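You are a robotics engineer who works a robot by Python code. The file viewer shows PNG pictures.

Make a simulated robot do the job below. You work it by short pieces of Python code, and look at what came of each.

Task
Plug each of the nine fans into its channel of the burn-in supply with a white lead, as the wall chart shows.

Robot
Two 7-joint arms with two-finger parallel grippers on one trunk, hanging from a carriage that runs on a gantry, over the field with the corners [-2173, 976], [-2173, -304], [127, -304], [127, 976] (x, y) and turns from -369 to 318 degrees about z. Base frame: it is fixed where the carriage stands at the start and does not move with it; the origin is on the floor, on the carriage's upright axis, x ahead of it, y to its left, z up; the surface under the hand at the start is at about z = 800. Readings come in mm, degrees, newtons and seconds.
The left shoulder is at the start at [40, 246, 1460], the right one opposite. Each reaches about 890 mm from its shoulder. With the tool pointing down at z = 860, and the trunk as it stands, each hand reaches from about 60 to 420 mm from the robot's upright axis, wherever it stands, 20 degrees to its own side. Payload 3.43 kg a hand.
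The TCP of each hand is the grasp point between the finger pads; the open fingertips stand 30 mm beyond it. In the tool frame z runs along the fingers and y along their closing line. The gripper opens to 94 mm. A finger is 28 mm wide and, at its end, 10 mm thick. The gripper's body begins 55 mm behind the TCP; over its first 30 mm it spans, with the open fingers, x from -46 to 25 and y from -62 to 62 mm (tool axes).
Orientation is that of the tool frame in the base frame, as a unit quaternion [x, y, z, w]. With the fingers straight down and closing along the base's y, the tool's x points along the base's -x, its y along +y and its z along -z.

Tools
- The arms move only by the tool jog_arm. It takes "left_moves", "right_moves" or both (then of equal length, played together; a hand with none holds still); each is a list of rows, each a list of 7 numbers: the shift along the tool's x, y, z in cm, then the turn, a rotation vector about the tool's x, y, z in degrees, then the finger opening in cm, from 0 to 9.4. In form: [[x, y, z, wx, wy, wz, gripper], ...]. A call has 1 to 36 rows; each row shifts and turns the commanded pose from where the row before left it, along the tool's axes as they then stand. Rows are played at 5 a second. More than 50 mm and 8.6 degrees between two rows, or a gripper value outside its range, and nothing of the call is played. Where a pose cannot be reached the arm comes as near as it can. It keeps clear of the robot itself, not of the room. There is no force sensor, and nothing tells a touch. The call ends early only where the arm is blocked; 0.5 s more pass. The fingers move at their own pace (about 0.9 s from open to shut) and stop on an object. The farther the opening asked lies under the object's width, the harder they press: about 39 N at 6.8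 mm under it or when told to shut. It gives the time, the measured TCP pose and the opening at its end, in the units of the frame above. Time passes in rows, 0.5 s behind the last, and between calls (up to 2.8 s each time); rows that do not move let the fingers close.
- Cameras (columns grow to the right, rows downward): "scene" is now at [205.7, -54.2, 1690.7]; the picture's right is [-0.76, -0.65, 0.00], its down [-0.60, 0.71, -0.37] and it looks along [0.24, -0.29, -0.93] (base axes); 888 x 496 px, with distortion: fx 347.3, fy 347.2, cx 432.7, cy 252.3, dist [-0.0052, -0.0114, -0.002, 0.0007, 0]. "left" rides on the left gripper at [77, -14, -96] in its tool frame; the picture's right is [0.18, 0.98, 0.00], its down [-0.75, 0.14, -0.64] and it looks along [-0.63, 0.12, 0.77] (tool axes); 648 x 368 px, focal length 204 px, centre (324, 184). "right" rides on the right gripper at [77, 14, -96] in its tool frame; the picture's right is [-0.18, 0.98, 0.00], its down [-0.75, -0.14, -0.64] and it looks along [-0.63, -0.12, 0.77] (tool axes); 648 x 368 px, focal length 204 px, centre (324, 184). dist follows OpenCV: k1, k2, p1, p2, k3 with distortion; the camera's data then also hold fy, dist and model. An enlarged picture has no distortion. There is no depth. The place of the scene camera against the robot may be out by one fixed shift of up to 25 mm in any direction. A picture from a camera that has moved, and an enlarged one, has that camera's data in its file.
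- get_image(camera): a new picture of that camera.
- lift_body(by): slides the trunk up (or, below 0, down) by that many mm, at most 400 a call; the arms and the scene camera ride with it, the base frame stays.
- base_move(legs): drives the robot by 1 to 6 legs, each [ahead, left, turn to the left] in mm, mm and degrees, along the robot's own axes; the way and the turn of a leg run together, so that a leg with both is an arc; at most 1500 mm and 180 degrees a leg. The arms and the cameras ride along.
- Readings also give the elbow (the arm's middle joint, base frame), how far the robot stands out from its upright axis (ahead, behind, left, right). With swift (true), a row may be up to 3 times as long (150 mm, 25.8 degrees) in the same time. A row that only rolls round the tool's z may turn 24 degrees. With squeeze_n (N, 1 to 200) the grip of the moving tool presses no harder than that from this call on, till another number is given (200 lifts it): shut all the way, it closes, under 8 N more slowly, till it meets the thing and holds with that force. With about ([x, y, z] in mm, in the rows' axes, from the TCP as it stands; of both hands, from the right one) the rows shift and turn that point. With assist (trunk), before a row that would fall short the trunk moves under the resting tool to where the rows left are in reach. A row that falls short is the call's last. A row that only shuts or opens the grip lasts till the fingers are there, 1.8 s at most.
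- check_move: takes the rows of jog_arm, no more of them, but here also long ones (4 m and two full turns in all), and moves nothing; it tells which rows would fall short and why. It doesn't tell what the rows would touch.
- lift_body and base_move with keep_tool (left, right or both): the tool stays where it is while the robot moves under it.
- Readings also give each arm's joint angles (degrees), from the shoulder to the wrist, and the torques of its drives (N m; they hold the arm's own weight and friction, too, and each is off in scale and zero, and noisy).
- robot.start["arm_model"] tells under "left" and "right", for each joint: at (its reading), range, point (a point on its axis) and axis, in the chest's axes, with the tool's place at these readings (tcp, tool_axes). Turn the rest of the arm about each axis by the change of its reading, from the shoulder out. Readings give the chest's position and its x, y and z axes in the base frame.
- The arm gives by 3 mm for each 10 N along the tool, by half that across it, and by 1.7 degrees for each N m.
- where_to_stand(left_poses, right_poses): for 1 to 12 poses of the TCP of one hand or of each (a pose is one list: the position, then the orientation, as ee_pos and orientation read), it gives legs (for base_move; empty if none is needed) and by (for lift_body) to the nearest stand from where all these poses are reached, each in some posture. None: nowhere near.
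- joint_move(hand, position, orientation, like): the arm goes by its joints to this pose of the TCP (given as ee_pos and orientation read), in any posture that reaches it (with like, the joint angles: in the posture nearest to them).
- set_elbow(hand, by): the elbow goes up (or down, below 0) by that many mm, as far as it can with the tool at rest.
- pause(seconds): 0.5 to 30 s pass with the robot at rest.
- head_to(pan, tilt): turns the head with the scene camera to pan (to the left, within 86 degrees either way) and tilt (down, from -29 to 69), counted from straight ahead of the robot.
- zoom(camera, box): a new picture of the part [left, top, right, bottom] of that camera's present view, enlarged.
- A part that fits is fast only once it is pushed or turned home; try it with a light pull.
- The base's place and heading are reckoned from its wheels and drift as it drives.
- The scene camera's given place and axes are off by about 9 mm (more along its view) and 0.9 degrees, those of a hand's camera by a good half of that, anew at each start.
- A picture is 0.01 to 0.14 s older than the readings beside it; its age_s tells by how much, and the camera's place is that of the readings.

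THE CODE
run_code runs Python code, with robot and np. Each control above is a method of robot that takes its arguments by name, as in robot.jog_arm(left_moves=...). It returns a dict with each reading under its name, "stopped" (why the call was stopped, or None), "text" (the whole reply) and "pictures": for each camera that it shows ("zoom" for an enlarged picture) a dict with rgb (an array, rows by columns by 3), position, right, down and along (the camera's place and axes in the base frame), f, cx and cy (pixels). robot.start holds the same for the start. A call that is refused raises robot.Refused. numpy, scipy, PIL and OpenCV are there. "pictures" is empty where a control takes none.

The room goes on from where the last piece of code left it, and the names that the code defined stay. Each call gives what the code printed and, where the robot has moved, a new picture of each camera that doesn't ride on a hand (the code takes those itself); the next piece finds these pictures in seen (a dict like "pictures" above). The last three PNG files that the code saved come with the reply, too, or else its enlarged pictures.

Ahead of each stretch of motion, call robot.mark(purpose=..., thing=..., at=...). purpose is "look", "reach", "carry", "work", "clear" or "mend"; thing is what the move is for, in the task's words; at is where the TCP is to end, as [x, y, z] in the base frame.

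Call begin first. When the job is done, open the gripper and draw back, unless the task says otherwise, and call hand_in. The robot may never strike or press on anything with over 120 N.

Request:
begin()

```text
The code runs in /workdir/runs/start0.
time: 0.0
left_ee_pos: [455.8, -81.3, 1096.5]
left_orientation: [0.0, 1.0, 0.0, 0.0]
left_grip_width: 93.7
left_joint angles: [28.5, -12.1, -47.6, 83.2, 32.9, -114.8, 17.0]
left_joint torques: [18.96, -9.66, 2.33, 12.39, 0.29, 0.1, 0.19]
left_elbow: [216.2, 156.4, 1187.0]
right_ee_pos: [340.1, -477.7, 1148.7]
right_orientation: [0.0, 1.0, 0.0, 0.0]
right_grip_width: 94.2
right_joint angles: [-21.1, 98.1, 6.8, 117.0, -73.7, 0.2, 119.0]
right_joint torques: [11.0, 13.51, 8.12, -1.09, -0.37, -0.1, 0.03]
right_elbow: [86.0, -580.4, 1499.3]
trunk travel left (down, up): [-613.0, 168.0]
robot x, y, heading: [1.6, -1.5, 0.1]
stands out: [505.0, 94.0, 314.0, 655.0]
chest position: [0.8, 0.0, 1459.6]
chest axes: [[1.0, 0.0, 0.0], [0.0, 1.0, 0.0], [0.0, 0.0, 1.0]]
head pan, tilt: [-49.8, 68.1]
at 0 s; pictures: scene
```

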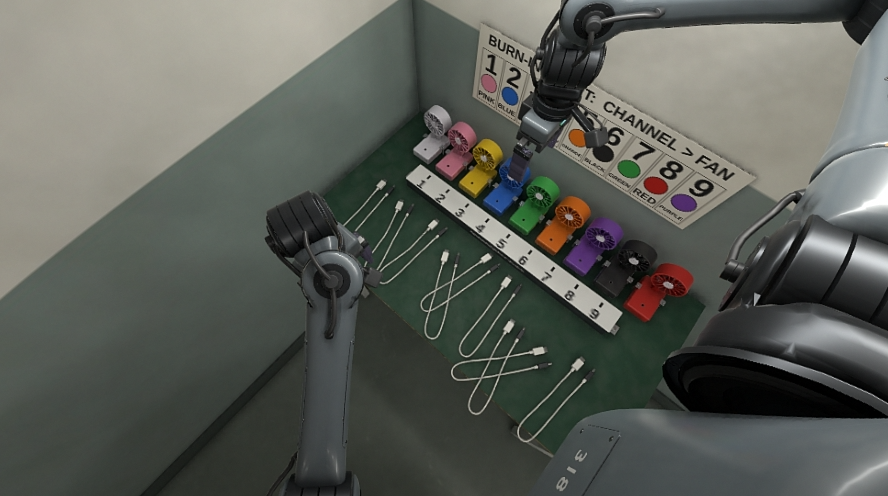

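```python
import json
from PIL import Image
s=robot.start
for k,v in s.items():
    if k not in('pictures',): print(k, v)
for k,p in s['pictures'].items():
    print(k,{a:b for a,b in p.items() if a!='rgb'})
for c in ['left','right']:
    r=robot.get_image(camera=c)
    p=r['pictures'][c]
    print(c,{a:b for a,b in p.items() if a!='rgb'})
    Image.fromarray(p['rgb']).resize((1296,736),Image.LANCZOS).save(c+'.png')
r=robot.zoom(camera='scene',box=[300,0,780,460])
p=r['pictures']['zoom'];print(p['rgb'].shape,{a:b for a,b in p.items() if a!='rgb'})
Image.fromarray(p['rgb']).save('z.png')
```

```text
stopped None
text time: 0.0
left_ee_pos: [455.8, -81.3, 1096.5]
left_orientation: [0.0, 1.0, 0.0, 0.0]
left_grip_width: 93.7
left_joint angles: [28.5, -12.1, -47.6, 83.2, 32.9, -114.8, 17.0]
left_joint torques: [18.96, -9.66, 2.33, 12.39, 0.29, 0.1, 0.19]
left_elbow: [216.2, 156.4, 1187.0]
right_ee_pos: [340.1, -477.7, 1148.7]
right_orientation: [0.0, 1.0, 0.0, 0.0]
right_grip_width: 94.2
right_joint angles: [-21.1, 98.1, 6.8, 117.0, -73.7, 0.2, 119.0]
right_joint torques: [11.0, 13.51, 8.12, -1.09, -0.37, -0.1, 0.03]
right_elbow: [86.0, -580.4, 1499.3]
trunk travel left (down, up): [-613.0, 168.0]
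robot x, y, heading: [1.6, -1.5, 0.1]
stands out: [505.0, 94.0, 314.0, 655.0]
chest position: [0.8, 0.0, 1459.6]
chest axes: [[1.0, 0.0, 0.0], [0.0, 1.0, 0.0], [0.0, 0.0, 1.0]]
head pan, tilt: [-49.8, 68.1]
time 0.0
left_ee_pos [455.8, -81.3, 1096.5]
left_orientation [0.0, 1.0, 0.0, 0.0]
left_grip_width 93.7
left_joint angles [28.5, -12.1, -47.6, 83.2, 32.9, -114.8, 17.0]
left_joint torques [18.96, -9.66, 2.33, 12.39, 0.29, 0.1, 0.19]
left_elbow [216.2, 156.4, 1187.0]
right_ee_pos [340.1, -477.7, 1148.7]
right_orientation [0.0, 1.0, 0.0, 0.0]
right_grip_width 94.2
right_joint angles [-21.1, 98.1, 6.8, 117.0, -73.7, 0.2, 119.0]
right_joint torques [11.0, 13.51, 8.12, -1.09, -0.37, -0.1, 0.03]
right_elbow [86.0, -580.4, 1499.3]
trunk travel left (down, up) [-613.0, 168.0]
robot x, y, heading [1.6, -1.5, 0.1]
stands out [505.0, 94.0, 314.0, 655.0]
chest position [0.8, 0.0, 1459.6]
chest axes [[1.0, 0.0, 0.0], [0.0, 1.0, 0.0], [0.0, 0.0, 1.0]]
head pan, tilt [-49.8, 68.1]
arm_model {'left': {'at': [28.48, -12.1, -47.61, 83.21, 32.85, -114.84, 17.01], 'range': [[-66.0, 170.0], [-23.0, 147.0], [-147.0, 147.0], [2.0, 144.0], [-84.0, 84.0], [-115.0, 115.0], [-172.0, 172.0]], 'point': [[40.0, 173.2, 0.0], [40.0, 246.2, 0.0], [87.4, 224.9, -87.3], [214.2, 152.6, -276.8], [388.2, -61.3, -205.4], [456.0, -82.0, -172.5], [456.0, -82.0, -227.5]], 'axis': [[0.0, -1.0, 0.0], [0.879, 0.0, 0.4769], [-0.4663, 0.2097, 0.8594], [-0.7166, -0.6592, -0.2279], [-0.4017, 0.1228, 0.9075], [-0.2926, -0.9562, -0.0001], [-0.0001, -0.0001, 1.0]], 'slides': [False, False, False, False, False, False, False], 'tcp': [456.0, -82.0, -362.5], 'tool_axes': [[-1.0, 0.0, -0.0001], [0.0, 1.0, 0.0001], [0.0001, 0.0001, -1.0]]}, 'right': {'at': [-21.1, 98.07, 6.81, 117.01, -73.72, 0.23, 119.03], 'range': [[-66.0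, 170.0], [-23.0, 147.0], [-147.0, 147.0], [2.0, 144.0], [-84.0, 84.0], [-115.0, 115.0], [-172.0, 172.0]], 'point': [[40.0, -173.2, 0.0], [40.0, -246.2, 0.0], [45.1, -346.8, 13.3], [87.4, -581.1, 36.7], [340.3, -477.0, -42.6], [340.5, -477.3, -120.8], [340.5, -477.3, -175.8]], 'axis': [[0.0, -1.0, 0.0], [-0.9329, 0.0, 0.36], [0.0506, -0.9901, 0.131], [0.2434, 0.1395, 0.9599], [0.4849, -0.8746, 0.0041], [0.8746, 0.4849, -0.0001], [0.0, -0.0001, -1.0]], 'slides': [False, False, False, False, False, False, False], 'tcp': [340.5, -477.3, -310.8], 'tool_axes': [[-1.0, 0.0004, 0.0], [0.0004, 1.0, -0.0001], [0.0, -0.0001, -1.0]]}}
scene {'position': array([ 205.7,  -54.2, 1690.7]), 'right': array([-0.7641, -0.6451,  0.    ]), 'down': array([-0.5984,  0.7087, -0.3737]), 'along': array([ 0.2411, -0.2856, -0.9275]), 'f': 347.3, 'cx': 432.7, 'cy': 252.3, 'fy': 347.2, 'dist': array([-0.0052, -0.0114, -0.002 ,  0.0007,  0.    ]), 'model': 'radial', 'age_s': 0.044}
right {'position': array([ 263.4, -462.9, 1244.9]), 'right': array([ 0.1861,  0.9825, -0.0011]), 'down': array([ 0.7542, -0.1421,  0.6411]), 'along': array([ 0.6298, -0.1201, -0.7675]), 'f': 204.0, 'cx': 324.0, 'cy': 184.0, 'age_s': 0.03}
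left {'position': array([ 380. ,  -96.8, 1194.6]), 'right': array([-1.830e-01,  9.831e-01, -2.000e-04]), 'down': array([0.7547, 0.1406, 0.6409]), 'along': array([ 0.6301,  0.1171, -0.7676]), 'f': 204.0, 'cx': 324.0, 'cy': 184.0, 'age_s': 0.03}
left {'position': array([ 380. ,  -96.8, 1194.6]), 'right': array([-1.830e-01,  9.831e-01, -2.000e-04]), 'down': array([0.7547, 0.1406, 0.6409]), 'along': array([ 0.6301,  0.1171, -0.7676]), 'f': 204.0, 'cx': 324.0, 'cy': 184.0, 'age_s': 0.03}
right {'position': array([ 263.4, -462.9, 1244.9]), 'right': array([ 0.1861,  0.9825, -0.0011]), 'down': array([ 0.7542, -0.1421,  0.6411]), 'along': array([ 0.6298, -0.1201, -0.7675]), 'f': 204.0, 'cx': 324.0, 'cy': 184.0, 'age_s': 0.03}
(498, 888, 3) {'position': array([ 205.7,  -54.2, 1690.7]), 'right': array([-0.7641, -0.6451,  0.    ]), 'down': array([-0.5984,  0.7087, -0.3737]), 'along': array([ 0.2411, -0.2856, -0.9275]), 'f': 363.5, 'cx': 352.9, 'cy': 272.2, 'age_s': 0.044}
at 0 s; pictures: left.png, right.png, z.png
```

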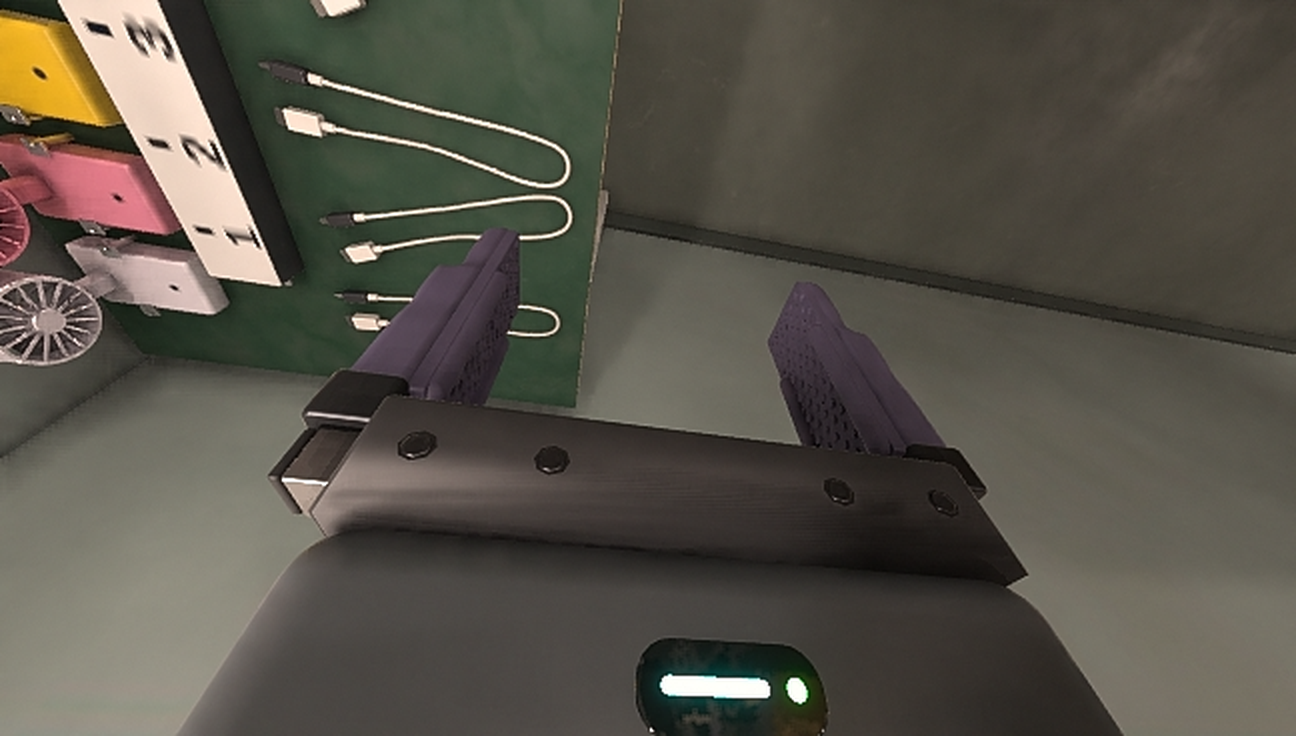

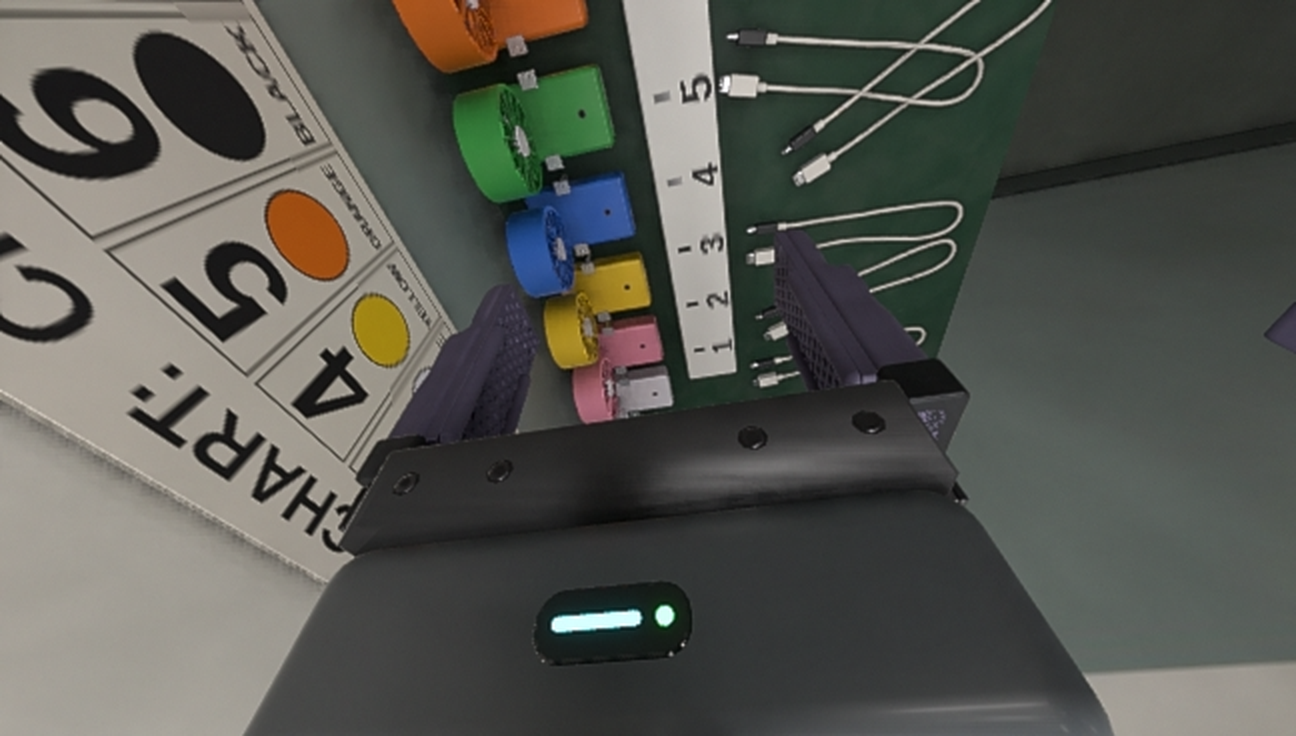

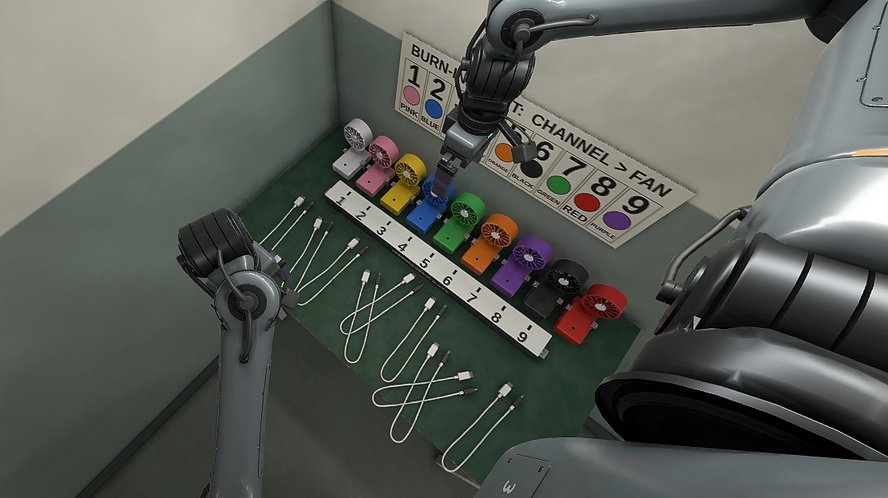

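```python
def zoom(cam,box,name=None):
    r=robot.zoom(camera=cam,box=[int(b) for b in box]); p=r['pictures']['zoom']
    if name: Image.fromarray(p['rgb']).save(name)
    return p
Z={}
Z['a']=zoom('scene',[395,95,575,225],'a.png')
Z['b']=zoom('scene',[530,200,710,350],'b.png')
Z['c']=zoom('scene',[430,300,610,450],'c.png')
for k in Z: print(Z[k]['rgb'].shape,Z[k]['f'],Z[k]['cx'],Z[k]['cy'])
```

```text
(498, 888, 3) 1330.3 243.5 602.4
(498, 888, 3) 1142.9 -176.8 171.7
(498, 888, 3) 1137.4 155.8 -156.7
at 0 s; pictures: a.png, b.png, c.png
```

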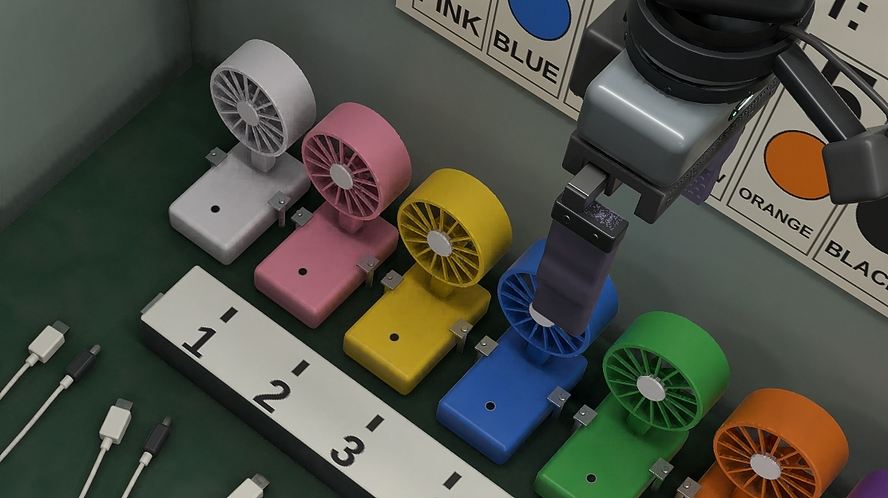

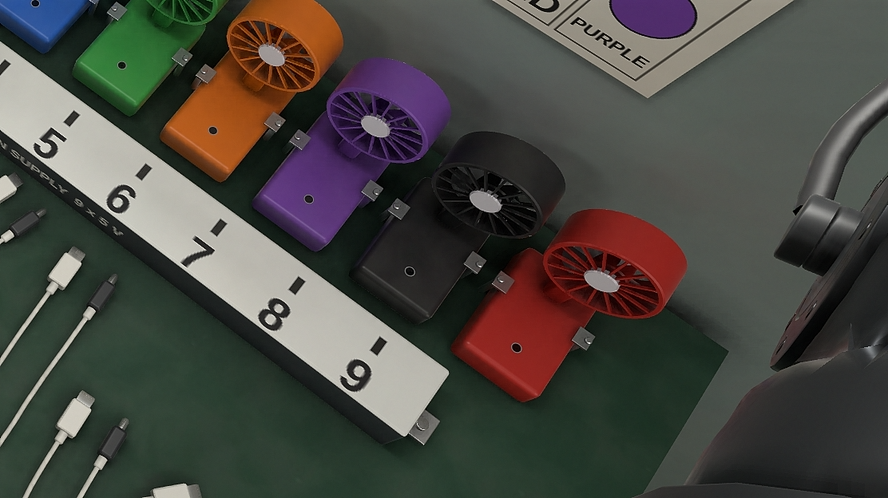

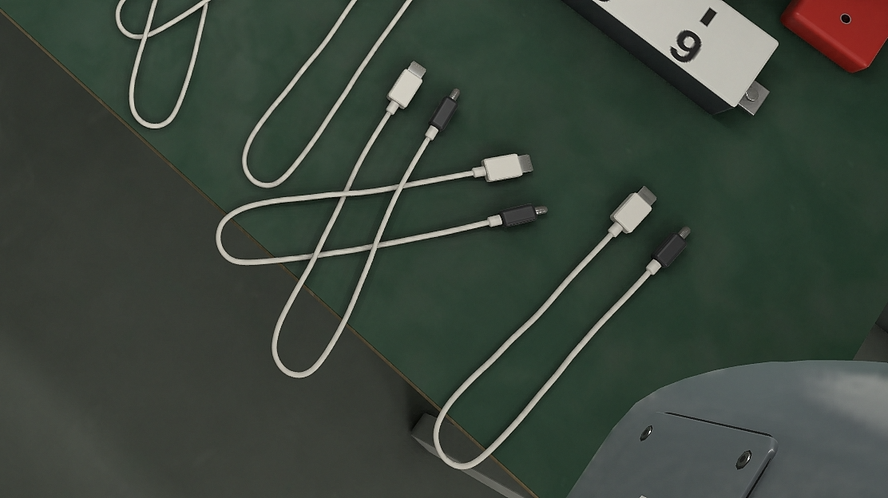

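```python
Z['d']=zoom('right',[270,10,420,100],'a.png')
Z['e']=zoom('left',[0,0,200,120],'b.png')
Z['f']=zoom('left',[120,20,220,80],'c.png')
for k in Z: print(Z[k]['rgb'].shape,Z[k]['f'],Z[k]['cx'],Z[k]['cy'])
```

```text
(498, 888, 3) 1330.3 243.5 602.4
(498, 888, 3) 1142.9 -176.8 171.7
(498, 888, 3) 1137.4 155.8 -156.7
(368, 648, 3) 834.3 238.1 711.5
(368, 648, 3) 625.7 993.6 564.3
(368, 648, 3) 1251.4 1268.5 1005.9
at 0 s; pictures: a.png, b.png, c.png
```

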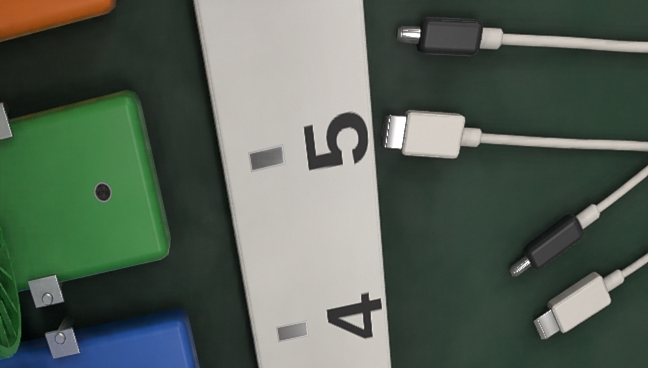

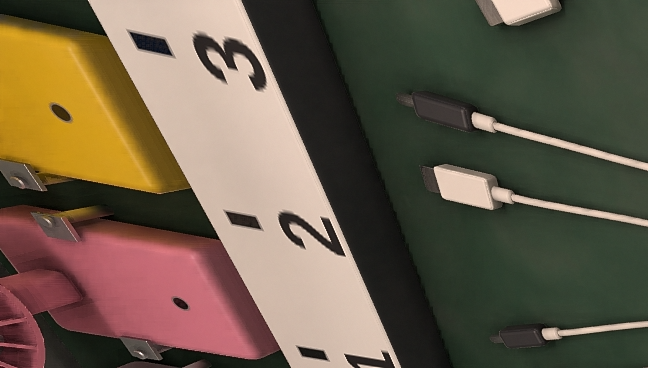

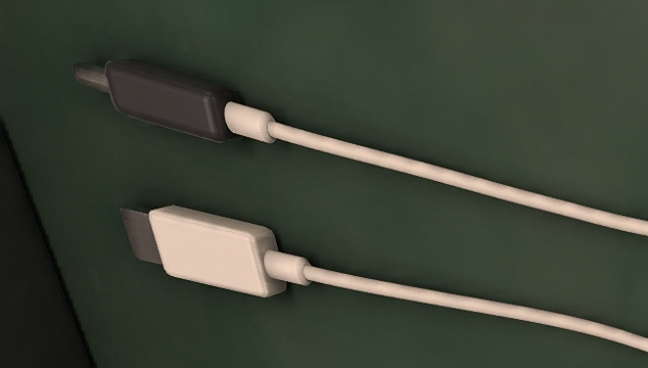

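```python
import time, cv2
from scipy.spatial.transform import Rotation as Rot
np.set_printoptions(precision=2,suppress=True,linewidth=160)
def ray(p,u,v):
    if 'dist' in p and p.get('dist') is not None:
        K=np.array([[p['f'],0,p['cx']],[0,p.get('fy',p['f']),p['cy']],[0,0,1]])
        x,y=cv2.undistortPoints(np.array([[[u,v]]],float),K,np.array(p['dist']))[0,0]
    else:
        x=(u-p['cx'])/p['f'];y=(v-p['cy'])/p['f']
    d=x*np.array(p['right'])+y*np.array(p['down'])+np.array(p['along'])
    return np.array(p['position'],float),d/np.linalg.norm(d)
def onz(p,u,v,z):
    o,d=ray(p,u,v);return o+d*(z-o[2])/d[2]
def tri(rays):
    A=np.zeros((3,3));b=np.zeros(3)
    for o,d in rays:
        M=np.eye(3)-np.outer(d,d);A+=M;b+=M@o
    X=np.linalg.solve(A,b)
    return X,[float(np.linalg.norm(np.cross(X-o,d))) for o,d in rays]
def proj(p,X):
    X=np.array(X,float)-p['position']
    c=np.stack([X@p['right'],X@p['down'],X@p['along']],-1)
    return np.stack([p['cx']+p['f']*c[...,0]/c[...,2],p['cy']+p['f']*c[...,1]/c[...,2]],-1)
print('ch3',tri([ray(Z['a'],375,423),ray(Z['e'],152,44)]))
print('ch2',tri([ray(Z['a'],301,368),ray(Z['e'],244,220)]))
print('ch1',tri([ray(Z['a'],229,314),ray(Z['e'],313,353)]))
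print('ch4',tri([ray(Z['a'],453,480),ray(Z['d'],292,331)]))
print('ch5',tri([ray(Z['b'],71,118),ray(Z['d'],266,158)]))
print('pink',tri([ray(Z['a'],303,271),ray(Z['e'],180,303)]))
print('yellow',tri([ray(Z['a'],394,337),ray(Z['e'],62,112)]))
print('green',tri([ray(Z['a'],591,478),ray(Z['d'],103,192)]))
S=s['pictures']['scene']
for n,(u,v) in dict(edgeA=(365,295),edgeB=(550,455),backR=(705,310),backL=(420,115)).items(): print(n,onz(S,u,v,800))
for n,(u,v) in dict(c5=(71,118),c6=(143,171),c7=(218,227),c8=(296,285),c9=(378,346)).items(): print(n,onz(Z['b'],u,v,830))
Z['g']=zoom('left',[10,0,80,40],'a.png')
Z['h']=zoom('right',[300,20,400,76],'b.png')
Z['i']=zoom('scene',[500,330,620,400],'c.png')
```

```text
ch3 (array([ 459.01, -513.06,  785.62]), [0.7975626655251136, 0.7975626655253141])
ch2 (array([ 538.95, -517.84,  779.76]), [1.6980032297023595, 1.6980032297024312])
ch1 (array([ 618.61, -519.65,  778.31]), [4.019082200434253, 4.019082200434259])
ch4 (array([ 363.42, -460.16,  889.22]), [0.06738348337959639, 0.06738348337965584])
ch5 (array([ 300.9 , -460.78,  884.66]), [3.451251819267232, 3.4512518192672994])
pink (array([ 602.13, -595.42,  770.99]), [3.7867059712703064, 3.78670597127029])
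yellow (array([ 501.3 , -592.07,  773.45]), [0.8551015980270815, 0.8551015980269598])
green (array([ 297.9 , -520.59,  891.35]), [4.885305710272775, 4.885305710272781])
edgeA [ 495.27 -120.4   800.  ]
edgeB [ -82.07 -122.15  800.  ]
backR [-210.95 -661.53  800.  ]
backL [ 782.97 -673.04  800.  ]
c5 [ 303.64 -488.14  830.  ]
c6 [ 231.37 -487.25  830.  ]
c7 [ 158.55 -485.79  830.  ]
c8 [  85.84 -484.5   830.  ]
c9 [  12.42 -483.17  830.  ]
at 0 s; pictures: a.png, b.png, c.png
```

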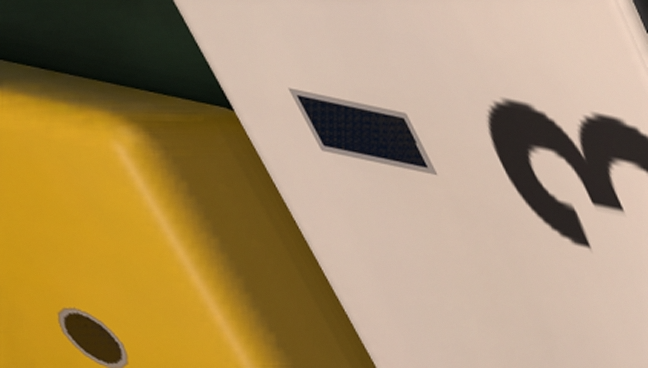

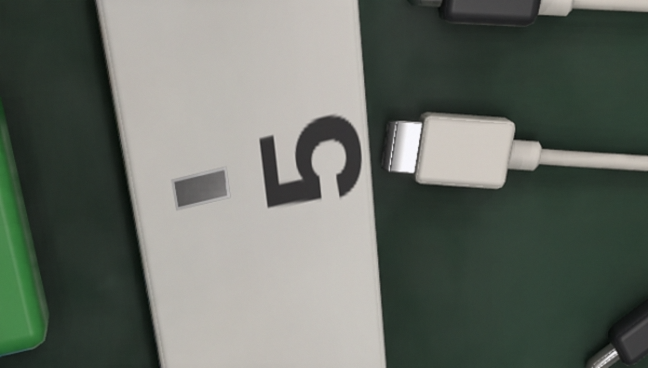

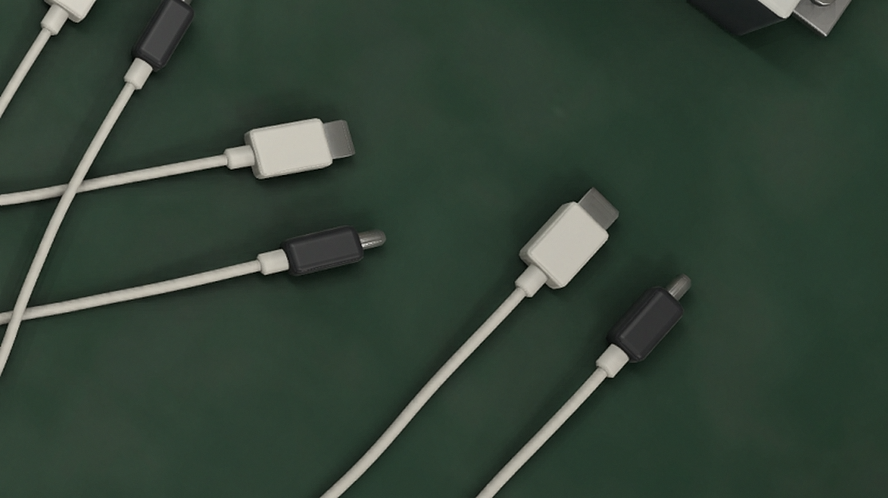

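```python
import pickle,os
os.makedirs('pics',exist_ok=True)
AM=s['arm_model']
def fk_all(h,q):
    m=AM[h];R=np.eye(3);t=np.zeros(3);pts=[];axs=[]
    for i in range(7):
        a=np.array(m['axis'][i]);a=a/np.linalg.norm(a);p=np.array(m['point'][i])
        pts.append(R@p+t);axs.append(R@a)
        Ri=Rot.from_rotvec(a*np.radians(q[i]-m['at'][i])).as_matrix()
        t=R@(p-Ri@p)+t;R=R@Ri
    return R@np.array(m['tcp'])+t,R@np.array(m['tool_axes']).T,np.array(pts),np.array(axs)
for h in ['left','right']:
    p,R,pts,axs=fk_all(h,[0]*7);print(h,p,'\n',R,'\n',pts,'\n',axs)
Z['j']=zoom('right',[225,0,445,125],'a.png')
Z['k']=zoom('right',[270,110,450,212],'b.png')
Z['l']=zoom('left',[20,60,260,196],'c.png')
```

```text
left [  40.03  246.11 -889.99] 
 [[-1. -0.  0.]
 [-0.  1. -0.]
 [-0. -0. -1.]] 
 [[  40.    173.2     0.  ]
 [  40.    246.2     0.  ]
 [  40.03  246.2  -101.6 ]
 [  71.31  246.18 -338.74]
 [  39.95  246.1  -621.84]
 [  40.03  246.14 -699.99]
 [  40.03  246.13 -754.99]] 
 [[ 0. -1.  0.]
 [ 1.  0.  0.]
 [-0.  0.  1.]
 [ 0. -1.  0.]
 [ 1. -0.  0.]
 [-0. -1.  0.]
 [-0.  0.  1.]]
right [  39.89 -246.35 -890.02] 
 [[-1. -0. -0.]
 [-0.  1. -0.]
 [ 0. -0. -1.]] 
 [[  40.   -173.2     0.  ]
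 [  40.   -246.2     0.  ]
 [  39.97 -246.18 -101.6 ]
 [  71.23 -246.28 -338.79]
 [  39.95 -246.27 -621.82]
 [  39.9  -246.32 -700.02]
 [  39.9  -246.33 -755.02]] 
 [[ 0. -1.  0.]
 [-1.  0.  0.]
 [ 0. -0. -1.]
 [ 0. -1.  0.]
 [-1. -0.  0.]
 [ 0. -1.  0.]
 [-0. -0. -1.]]
at 0 s; pictures: a.png, b.png, c.png
```

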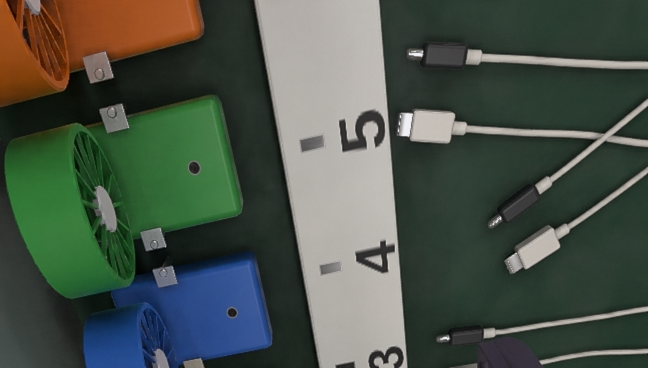

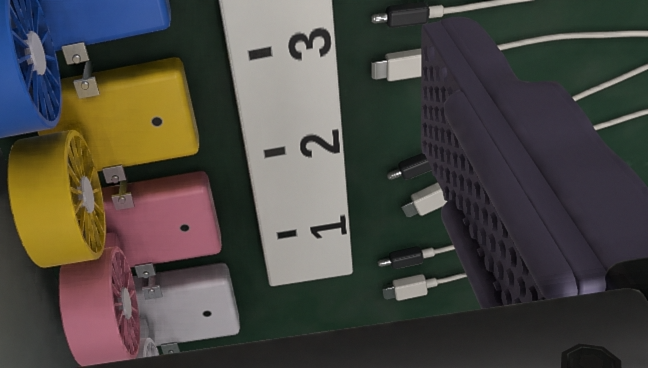

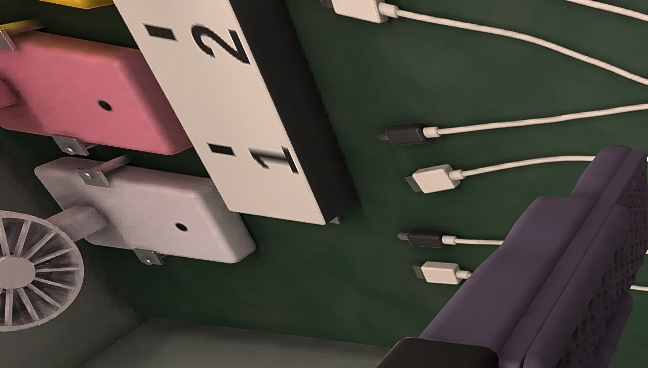

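```python
pairs={'ch3':(('k',260,53),('e',152,44)),'ch2':(('k',275,152),('l',161,32)),'ch1':(('k',286,234),('l',222,149)),
'pink':(('k',185,228),('l',105,105)),'white':(('k',207,313),('l',181,226)),'yellow':(('k',157,121),('e',62,112)),
'supc1':(('k',272,286),('l',229,210)),'supc2':(('k',352,274),('l',323,223)),
'b1tip':(('k',378,264),('l',398,236)),'u1tip':(('k',384,294),('l',414,270)),'b2tip':(('k',387,176),('l',378,137)),'b3tip':(('k',372,19),('f',76,70)),
'b1rel':(('k',432,253),('l',456,241))}
for n,pr in pairs.items():
    print(n,*tri([ray(Z[k],u,v) for k,u,v in pr]))
```

```text
ch3 [ 447.11 -459.33  837.29] [1.2687867283612757, 1.2687867283613277]
ch2 [ 516.29 -458.63  836.83] [2.225965796942028, 2.2259657969421145]
ch1 [ 585.77 -458.84  835.59] [3.1986447780213925, 3.1986447780212153]
pink [ 574.03 -529.03  825.65] [2.626248805491278, 2.6262488054911928]
white [ 661.83 -528.57  824.68] [3.8439419690892005, 3.843941969089109]
yellow [ 485.54 -529.8   825.71] [1.4894068698021443, 1.4894068698019718]
supc1 [ 632.26 -474.32  836.65] [3.7807528104390657, 3.7807528104392416]
supc2 [ 632.97 -414.96  834.6 ] [3.553756661520169, 3.5537566615201692]
b1tip [ 658.17 -390.22  800.1 ] [4.449736066261039, 4.449736066260991]
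u1tip [ 690.38 -386.35  800.77] [4.158888239402083, 4.158888239402139]
b2tip [ 576.2  -381.51  798.97] [3.869794123123173, 3.8697941231232034]
b3tip [ 454.58 -388.45  800.59] [1.3164802200267012, 1.3164802200266914]
b1rel [ 657.18 -347.64  796.78] [4.167422585267738, 4.167422585267607]
at 0 s; pictures: none, as the robot has not moved
```

```python
lib=r'''
import numpy as np
from scipy.spatial.transform import Rotation as Rot
LIM=np.array([[-66.0, 170.0], [-23.0, 147.0], [-147.0, 147.0], [2.0, 144.0], [-84.0, 84.0], [-115.0, 115.0], [-172.0, 172.0]])
def _rod(a,th):
    c,s_=np.cos(th),np.sin(th);x,y,z=a;C=1-c
    return np.array([[c+x*x*C,x*y*C-z*s_,x*z*C+y*s_],[y*x*C+z*s_,c+y*y*C,y*z*C-x*s_],[z*x*C-y*s_,z*y*C+x*s_,c+z*z*C]])
_P={'left':np.array([[40,173.2,0],[40,246.2,0],[40,246.2,-101.6],[71.3,246.2,-338.8],[40,246.2,-621.8],[40,246.2,-700],[40,246.2,-755]])}
_P['right']=_P['left']*[1,-1,1]
_A={'left':np.array([[0,-1,0],[1,0,0],[0,0,1],[0,-1,0],[1,0,0],[0,-1,0],[0,0,1.]]),'right':np.array([[0,-1,0],[-1,0,0],[0,0,-1],[0,-1,0],[-1,0,0],[0,-1,0],[0,0,-1.]])}
_T={'left':np.array([40,246.2,-890]),'right':np.array([40,-246.2,-890])}
_R0=np.diag([-1.,1,-1])
def fk(h,q):
    R=np.eye(3);t=np.zeros(3);pts=np.zeros((7,3));axs=np.zeros((7,3))
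    for i in range(7):
        a=_A[h][i];p=_P[h][i]
        pts[i]=R@p+t;axs[i]=R@a
        Ri=_rod(a,np.radians(q[i]));t=R@(p-Ri@p)+t;R=R@Ri
    return R@_T[h]+t,R@_R0,pts,axs
def rv(R):
    return Rot.from_matrix(R).as_rotvec()
def ik(h,p,R,q0,iters=60,center=0.0):
    q=np.array(q0,float);mid=LIM.mean(1);half=(LIM[:,1]-LIM[:,0])/2
    for it in range(iters):
        P,Rc,pts,axs=fk(h,q)
        e=np.r_[(p-P)/300,rv(R@Rc.T)]
        J=np.vstack([np.cross(axs,P-pts).T/300,axs.T])
        n=np.linalg.norm(e)
        if n<1e-4 and (center==0 or it>iters*0.6):break
        if n>0.4:e*=0.4/n
        Ji=J.T@np.linalg.inv(J@J.T+1e-3*np.eye(6))
        dq=Ji@e
        if center and it<iters*0.6:
            g=-((q-mid)/half)**5*center
            dq+=(np.eye(7)-Ji@J)@g
        q=np.clip(q+np.degrees(dq),LIM[:,0],LIM[:,1])
    P,Rc,pts,axs=fk(h,q)
    return q,np.linalg.norm(p-P)+300*np.linalg.norm(rv(R@Rc.T)),pts
def margin(q): return np.minimum(q-LIM[:,0],LIM[:,1]-q).min()
def Rz(d): return _rod([0,0,1],np.radians(d))
DN=np.array([0,0,-1.])
def R_pick(az,a,cam=1):
    u=np.array([np.cos(np.radians(az)),np.sin(np.radians(az)),0]);a=np.radians(a)
    z=np.sin(a)*u+np.cos(a)*DN;x=cam*(np.cos(a)*u-np.sin(a)*DN)
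    return np.stack([x,np.cross(z,x),z],1)
def R_ins(az,a,cam=1):
    hh=np.array([np.cos(np.radians(az)),np.sin(np.radians(az)),0]);a=np.radians(a)
    z=np.sin(a)*DN+np.cos(a)*hh;x=cam*(np.cos(a)*DN-np.sin(a)*hh)
    return np.stack([x,np.cross(z,x),z],1)
'''
open('lib.py','w').write(lib);exec(lib)
def tochest(st,p,R):
    Rc=Rz(st[3]);return Rc.T@(np.array(p)-np.array(st[:3])),Rc.T@R
def best(h,st,tip,R,n=4):
    p,Rr=tochest(st,np.array(tip)-25*R[:,2],R);out=[]
    for q7 in(-120,0,120):
        q,e,pts=ik(h,p,Rr,[20,30,0,80,0,0,q7],80,0.3)
        if e<1: out.append((margin(q),q,Rz(st[3])@pts[3]+st[:3]))
    out.sort(key=lambda t:-t[0]);return out
st=np.array([110,0,1300,-90.])
for h,xs in(('left',(660,480,300)),('right',(300,130,-40))):
    for x in xs:
        for nm,tip,R in(('pick',[x,-360,810],R_pick(-90,55)),('usb+x',[x,-459,850],R_ins(0,55)),('usb-x',[x,-459,850],R_ins(180,55)),('bar-90',[x,-529,840],R_ins(-90,55)),('bar-50',[x,-529,840],R_ins(-50,55)),('bar-130',[x,-529,840],R_ins(-130,55))):
            o=best(h,st,tip,R)
            print(h,x,nm,[(int(m),np.round(q).astype(int).tolist()) for m,q,e in o[:1]],o[0][2].round() if o else None)
```

```text
left 660 pick [(43, [-13, 87, -62, 98, 40, -7, -98])] [ 693.  -44. 1250.]
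left 660 usb+x [(18, [5, 34, -3, 92, -4, -96, 94])] [ 547.  -97. 1024.]
left 660 usb-x [(19, [76, 52, -127, 34, -56, 67, -8])] [ 607. -257. 1226.]
left 660 bar-90 [(48, [9, 68, -26, 84, -36, -14, 77])] [ 666.  -90. 1169.]
left 660 bar-50 [(45, [5, 46, -3, 88, -39, -58, 90])] [ 599.  -90. 1067.]
left 660 bar-130 [(40, [46, 69, -67, 61, -44, 23, 42])] [ 662. -155. 1204.]
left 480 pick [(27, [-9, 73, -64, 117, 45, -27, -124])] [ 673.  -33. 1176.]
left 480 usb+x [(3, [15, 34, -35, 99, 14, -111, 102])] [ 528. -142. 1025.]
left 480 usb-x [(26, [64, 65, -89, 78, -57, 28, 14])] [ 649. -195. 1225.]
left 480 bar-90 [(41, [10, 56, -27, 102, -39, -41, 83])] [ 628. -102. 1105.]
left 480 bar-50 [(37, [5, 19, -18, 99, 46, -76, 14])] [459. -98. 981.]
left 480 bar-130 [(42, [29, 65, -49, 90, -42, -3, 56])] [ 654. -138. 1168.]
left 300 pick [(15, [0, 45, -77, 118, 65, -39, -157])] [ 575.  -47. 1040.]
left 300 usb+x [(3, [90, -1, -134, 80, -81, 3, -99])] [ 328. -379. 1281.]
left 300 usb-x [(30, [58, 54, -81, 94, -53, 10, 34])] [ 614. -230. 1185.]
left 300 bar-90 [(38, [15, 34, -36, 106, -33, -65, 77])] [ 532. -140. 1026.]
left 300 bar-50 [(22, [25, 27, -55, 98, 11, -93, 80])] [ 486. -189. 1023.]
left 300 bar-130 [(39, [32, 49, -52, 100, -45, -26, 65])] [ 597. -183. 1106.]
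right 300 pick [(0, [26, -21, -113, 58, 84, -71, -150])] [   9. -165. 1019.]
right 300 usb+x [(25, [59, 3, -82, 69, -52, -11, 51])] [-120. -333. 1128.]
right 300 usb-x [] None
right 300 bar-90 [(8, [39, -14, -72, 61, 3, -75, 69])] [ -24. -249. 1056.]
right 300 bar-50 [(20, [42, -3, -66, 69, -33, -52, 64])] [ -91. -276. 1059.]
right 300 bar-130 [] None
right 130 pick [(10, [-30, -12, -43, 103, 45, -14, 159])] [ -45.  104. 1005.]
right 130 usb+x [(31, [58, 29, -82, 90, -52, -6, 48])] [-273. -307. 1139.]
right 130 usb-x [] None
right 130 bar-90 [(34, [28, 11, -62, 91, 3, -78, 60])] [-177. -212. 1010.]
right 130 bar-50 [(39, [35, 21, -56, 92, -44, -48, 66])] [-233. -241. 1043.]
right 130 bar-130 [(16, [39, -1, -75, 72, 29, -98, 78])] [ -98. -259. 1042.]
right -40 pick [(7, [-1, 38, -76, 116, 69, -39, -164])] [-318.  -45. 1013.]
right -40 usb+x [(31, [57, 50, -81, 95, -53, 6, 37])] [-378. -245. 1175.]
right -40 usb-x [(2, [89, -7, -134, 75, -82, 6, -99])] [ -72. -373. 1275.]
right -40 bar-90 [(39, [17, 30, -41, 105, -28, -69, 75])] [-290. -153. 1018.]
right -40 bar-50 [(38, [33, 44, -53, 100, -45, -31, 67])] [-355. -196. 1092.]
right -40 bar-130 [(20, [29, 23, -62, 95, 17, -95, 79])] [-242. -211. 1025.]
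at 0 s; pictures: none, as the robot has not moved
```

```python
def best2(h,st,tip,R,seeds):
    p,Rr=tochest(st,np.array(tip)-25*R[:,2],R);out=[]
    for sd in seeds:
        q,e,pts=ik(h,p,Rr,sd,50,0.3)
        if e<1: out.append((margin(q),q,Rz(st[3])@pts[3]+st[:3]))
    out.sort(key=lambda t:-t[0]);return out
sp=[[-9,73,-64,110,45,-27,-124]];su=[[64,65,-89,78,-57,28,14]];sb=[[10,56,-27,102,-39,-41,83]]
t0=time.time()
for y0 in(0,70,140):
  for z0 in(1150,1225,1300):
    st=np.array([0,y0,z0,-90.]);row=[]
    for nm,y,z,R,sd,xs in(('pick',-360,812,R_pick(-90,60),sp,(180,300,420,580)),('pickdiag',-350,812,R_pick(-135,60),sp,(250,350)),('pickdiag2',-350,812,R_pick(-50,60),sp,(250,600)),('usb',-459,850,R_ins(180,60),su,(250,400,560)),('bar',-529,840,R_ins(-90,60),sb,(200,380,560))):
        ms=[]
        for x in xs:
            o=best2('left',st,[x,y,z],R,sd); ms.append(int(o[0][0]) if o else -1)
        row.append((nm,ms))
    print(y0,z0,row)
print(time.time()-t0)
for k,pts in dict(c=[(405,88),(445,111),(503,166),(518,214),(632,211),(672,249),(390,110),(416,66),(478,172),(530,163),(613,232),(650,190)]).items():
    for u,v in pts: print((u,v),onz(Z[k],u,v,806)+[-3,27,0])
```

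```text
0 1150 [('pick', [-1, -1, 8, 30]), ('pickdiag', [8, 18]), ('pickdiag2', [-1, 18]), ('usb', [19, 11, 3]), ('bar', [11, 17, 24])]
0 1225 [('pick', [-1, 12, 20, 34]), ('pickdiag', [19, 28]), ('pickdiag2', [-1, 29]), ('usb', [23, 17, 11]), ('bar', [12, 24, 32])]
0 1300 [('pick', [11, 26, 33, 36]), ('pickdiag', [31, 40]), ('pickdiag2', [-1, 34]), ('usb', [28, 23, 21]), ('bar', [31, 34, 38])]
70 1150 [('pick', [-1, 7, 14, 35]), ('pickdiag', [16, 25]), ('pickdiag2', [-1, 24]), ('usb', [20, 13, -1]), ('bar', [12, 17, 20])]
70 1225 [('pick', [10, 18, 25, 45]), ('pickdiag', [26, 35]), ('pickdiag2', [-1, 34]), ('usb', [23, 17, 1]), ('bar', [11, 22, 26])]
70 1300 [('pick', [21, 32, 38, 49]), ('pickdiag', [38, 44]), ('pickdiag2', [-1, 47]), ('usb', [26, 21, 3]), ('bar', [35, 32, 34])]
140 1150 [('pick', [18, 15, 22, 42]), ('pickdiag', [26, 35]), ('pickdiag2', [-1, 33]), ('usb', [19, 15, -1]), ('bar', [11, 16, 18])]
140 1225 [('pick', [28, 26, 32, 52]), ('pickdiag', [35, 44]), ('pickdiag2', [-1, 43]), ('usb', [22, 20, -1]), ('bar', [22, 22, 25])]
140 1300 [('pick', [33, 39, 45, 62]), ('pickdiag', [44, 46]), ('pickdiag2', [-1, 55]), ('usb', [24, 21, -1]), ('bar', [40, 35, 29])]
1.566727638244629
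(405, 88) [ 154.38 -268.12  806.  ]
(445, 111) [ 120.78 -273.61  806.  ]
(503, 166) [  64.09 -268.12  806.  ]
(518, 214) [  36.39 -246.46  806.  ]
(632, 211) [ -27.07 -302.81  806.  ]
(672, 249) [ -63.45 -298.74  806.  ]
(390, 110) [ 153.42 -247.04  806.  ]
(416, 66) [ 157.73 -287.5   806.  ]
(478, 172) [  76.01 -252.36  806.  ]
(530, 163) [  49.77 -283.08  806.  ]
(613, 232) [ -24.13 -281.    806.  ]
(650, 190) [ -29.48 -324.42  806.  ]
at 0 s; pictures: none, as the robot has not moved
```

```python
for y0 in(0,50,100,150):
  for z0 in(1300,1350,1400,1460):
    st=np.array([0,y0,z0,-90.]);row=[]
    for nm,y,z,R,sd,xs in(('pickN',-280,812,R_pick(-90,60),sp,(200,300,420)),('pick',-360,812,R_pick(-90,60),sp,(200,400,580)),('pickdiag',-260,812,R_pick(-145,60),sp,(300,)),('pickdiag2',-330,812,R_pick(-50,60),sp,(250,600)),('usb',-459,850,R_ins(180,60),su,(250,400,560)),('bar',-529,840,R_ins(-90,60),sb,(200,380,560))):
        ms=[]
        for x in xs:
            o=best2('left',st,[x,y,z],R,sd); ms.append(int(o[0][0]) if o else -1)
        row.append((nm,ms))
    print(y0,z0,row)
Z['m']=zoom('scene',[405,240,553,323],'a.png')
Z['n']=zoom('scene',[435,335,583,418],'b.png')
Z['o']=zoom('right',[400,0,520,68],'c.png')
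```

```text
0 1300 [('pickN', [8, 18, 20]), ('pick', [15, 32, 36]), ('pickdiag', [30]), ('pickdiag2', [-1, 30]), ('usb', [28, 23, 21]), ('bar', [31, 34, 38])]
0 1350 [('pickN', [16, 21, 23]), ('pick', [21, 33, 38]), ('pickdiag', [30]), ('pickdiag2', [3, 31]), ('usb', [30, 26, 21]), ('bar', [46, 43, 43])]
0 1400 [('pickN', [19, 22, 26]), ('pick', [22, 34, 40]), ('pickdiag', [32]), ('pickdiag2', [10, 33]), ('usb', [33, 29, 15]), ('bar', [54, 52, 48])]
0 1460 [('pickN', [20, 24, 28]), ('pick', [25, 35, 41]), ('pickdiag', [37]), ('pickdiag2', [10, 36]), ('usb', [36, 32, -1]), ('bar', [51, 60, 45])]
50 1300 [('pickN', [11, 23, 28]), ('pick', [22, 35, 46]), ('pickdiag', [33]), ('pickdiag2', [-1, 40]), ('usb', [26, 22, 8]), ('bar', [34, 33, 35])]
50 1350 [('pickN', [19, 25, 30]), ('pick', [24, 41, 46]), ('pickdiag', [33]), ('pickdiag2', [3, 40]), ('usb', [29, 24, -1]), ('bar', [48, 42, 40])]
50 1400 [('pickN', [21, 26, 31]), ('pick', [26, 40, 47]), ('pickdiag', [34]), ('pickdiag2', [9, 40]), ('usb', [31, 27, -1]), ('bar', [51, 50, 45])]
50 1460 [('pickN', [23, 28, 33]), ('pick', [29, 40, 40]), ('pickdiag', [40]), ('pickdiag2', [9, 42]), ('usb', [33, 22, -1]), ('bar', [46, 58, 21])]
100 1300 [('pickN', [17, 28, 34]), ('pick', [28, 39, 55]), ('pickdiag', [36]), ('pickdiag2', [-1, 48]), ('usb', [25, 21, -1]), ('bar', [37, 33, 33])]
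100 1350 [('pickN', [22, 30, 37]), ('pick', [30, 48, 54]), ('pickdiag', [35]), ('pickdiag2', [6, 47]), ('usb', [27, 28, -1]), ('bar', [48, 42, 38])]
100 1400 [('pickN', [24, 31, 38]), ('pick', [32, 47, 53]), ('pickdiag', [37]), ('pickdiag2', [7, 47]), ('usb', [29, 21, -1]), ('bar', [46, 49, 17])]
100 1460 [('pickN', [26, 32, 38]), ('pick', [35, 46, 32]), ('pickdiag', [42]), ('pickdiag2', [11, 47]), ('usb', [23, -1, -1]), ('bar', [41, 44, -1])]
150 1300 [('pickN', [24, 32, 38]), ('pick', [38, 45, 63]), ('pickdiag', [38]), ('pickdiag2', [-1, 54]), ('usb', [24, 15, -1]), ('bar', [41, 35, 21])]
150 1350 [('pickN', [26, 36, 44]), ('pick', [38, 55, 61]), ('pickdiag', [38]), ('pickdiag2', [5, 54]), ('usb', [28, 7, -1]), ('bar', [43, 43, 19])]
150 1400 [('pickN', [29, 37, 44]), ('pick', [39, 52, 50]), ('pickdiag', [40]), ('pickdiag2', [7, 53]), ('usb', [21, -1, -1]), ('bar', [40, 41, -1])]
150 1460 [('pickN', [31, 37, 43]), ('pick', [41, 51, 19]), ('pickdiag', [45]), ('pickdiag2', [21, 43]), ('usb', [-1, -1, -1]), ('bar', [29, 14, -1])]
at 0 s; pictures: a.png, b.png, c.png
```

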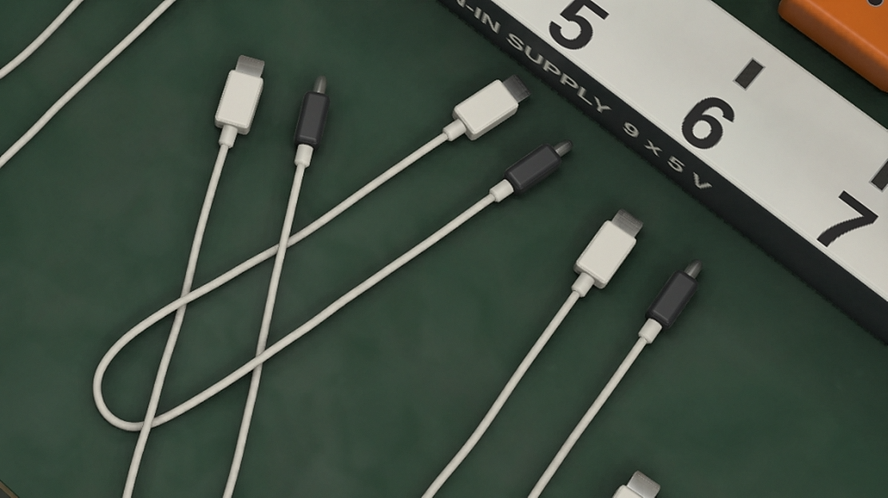

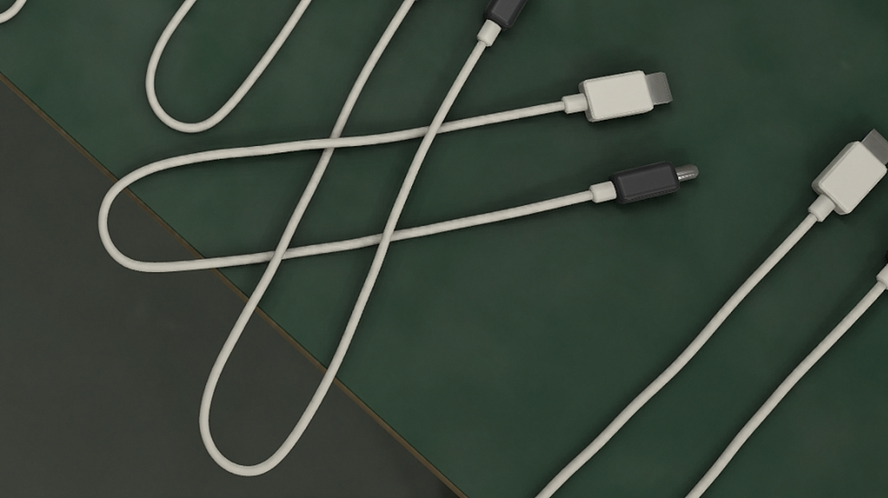

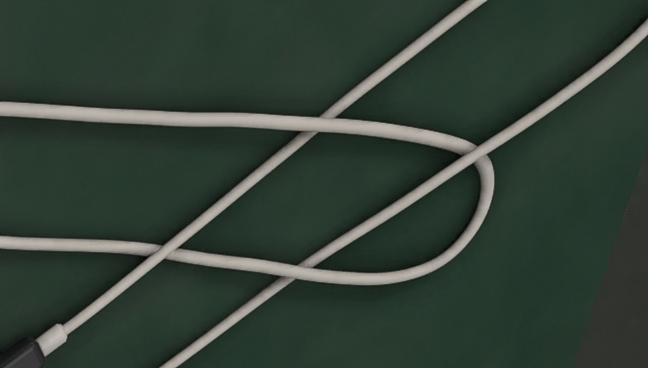

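```python
from scipy import ndimage as ndi, optimize as opt
SIZE={'scene':(888,496),'left':(648,368),'right':(648,368)}
def projd(p,X):
    X=np.array(X,float)-p['position'];c=np.array([X@p['right'],X@p['down'],X@p['along']])
    if c[2]<=1: return None
    x,y=c[:2]/c[2]
    if p.get('dist') is not None:
        k1,k2,p1,p2,k3=p['dist'];r2=x*x+y*y;g=1+k1*r2+k2*r2*r2
        x,y=x*g+2*p1*x*y+p2*(r2+2*x*x),y*g+p1*(r2+2*y*y)+2*p2*x*y
    return np.array([p['cx']+p['f']*x,p['cy']+p['f']*y])
# corrections: camera-frame rotation + shift
CAL={'scene':np.zeros(6),'left':np.zeros(6),'right':np.zeros(6)}
def axes(p): return np.stack([p['right'],p['down'],p['along']],1)
def ortho(R):
    U,_,V=np.linalg.svd(R);return U@V
def setpose(p,R,t):
    q=dict(p);q['position']=np.array(t);q['right'],q['down'],q['along']=R[:,0],R[:,1],R[:,2];return q
def corr(p,d):
    R=ortho(axes(p));return setpose(p,R@Rot.from_rotvec(np.radians(d[:3])).as_matrix(),p['position']+R@d[3:])
def tile(cam,uv,k=6):
    W,H=SIZE[cam];w,h=W/k,H/k
    l=np.clip(uv[0]-w/2,0,W-w);t=np.clip(uv[1]-h/2,0,H-h)
    return zoom(cam,[round(l),round(t),round(l+w),round(t+h)])
def rect(p,C,half=(15,15),res=0.1,ax=((1,0,0),(0,1,0))):
    a=np.arange(-half[0],half[0]+1e-6,res);b=np.arange(-half[1],half[1]+1e-6,res)
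    A,B=np.meshgrid(a,b);X=np.array(C)+A[...,None]*np.array(ax[0],float)+B[...,None]*np.array(ax[1],float)
    uv=proj(p,X).astype(np.float32)
    return cv2.remap(p['rgb'],uv[...,0],uv[...,1],cv2.INTER_CUBIC,borderMode=cv2.BORDER_CONSTANT),a,b
LM={}
for i in range(9):
    LM['c%d'%(i+1)]=np.array([586-70.*i,-459,836.]);LM['f%d'%(i+1)]=np.array([662-88.*i,-529,826.])
# rough scene correction from hand-picked points
obs=[('c1','a',229,314),('c2','a',301,368),('c3','a',375,423),('c4','a',453,480),('c5','b',71,118),('c6','b',143,171),('c7','b',218,227),('c8','b',296,285),('c9','b',378,346),('f1','a',215,209),('f2','a',303,271),('f3','a',394,337),('f4','a',490,406),('f5','b',122,65),('f6','b',213,131),('f7','b',309,199),('f8','b',410,271),('f9','b',516,348)]
def res(d): return np.r_[np.concatenate([proj(corr(Z[k],d),LM[n])-[u,v] for n,k,u,v in obs]),d[:3]/0.9,d[3:]/15]
r=opt.least_squares(res,np.zeros(6));print(r.x,np.abs(r.fun[:-6]).max());CAL['scene']=r.x
T0={}
for cam in SIZE:
    full=robot.get_image(camera=cam)['pictures'][cam];fc=corr(full,CAL[cam]);row=[]
    for n,X in LM.items():
        uv=projd(fc,X)
        if uv is None or not(3<uv[0]<SIZE[cam][0]-3 and 3<uv[1]<SIZE[cam][1]-3):continue
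        T0[cam,n]=tile(cam,uv)
ims=[]
for cam in SIZE:
    for kind in 'cf':
        ims.append(np.hstack([rect(corr(T0[cam,kind+str(i)],CAL[cam]),LM[kind+str(i)],(18,18),0.25)[0] if (cam,kind+str(i)) in T0 else np.zeros((145,145,3),np.uint8) for i in range(1,10)]))
Image.fromarray(np.vstack(ims)).save('a.png')
```

```text
[ 0.63 -2.97 -1.16 36.28 27.78 22.8 ] 5.90307560202217
at 0 s; pictures: a.png
```

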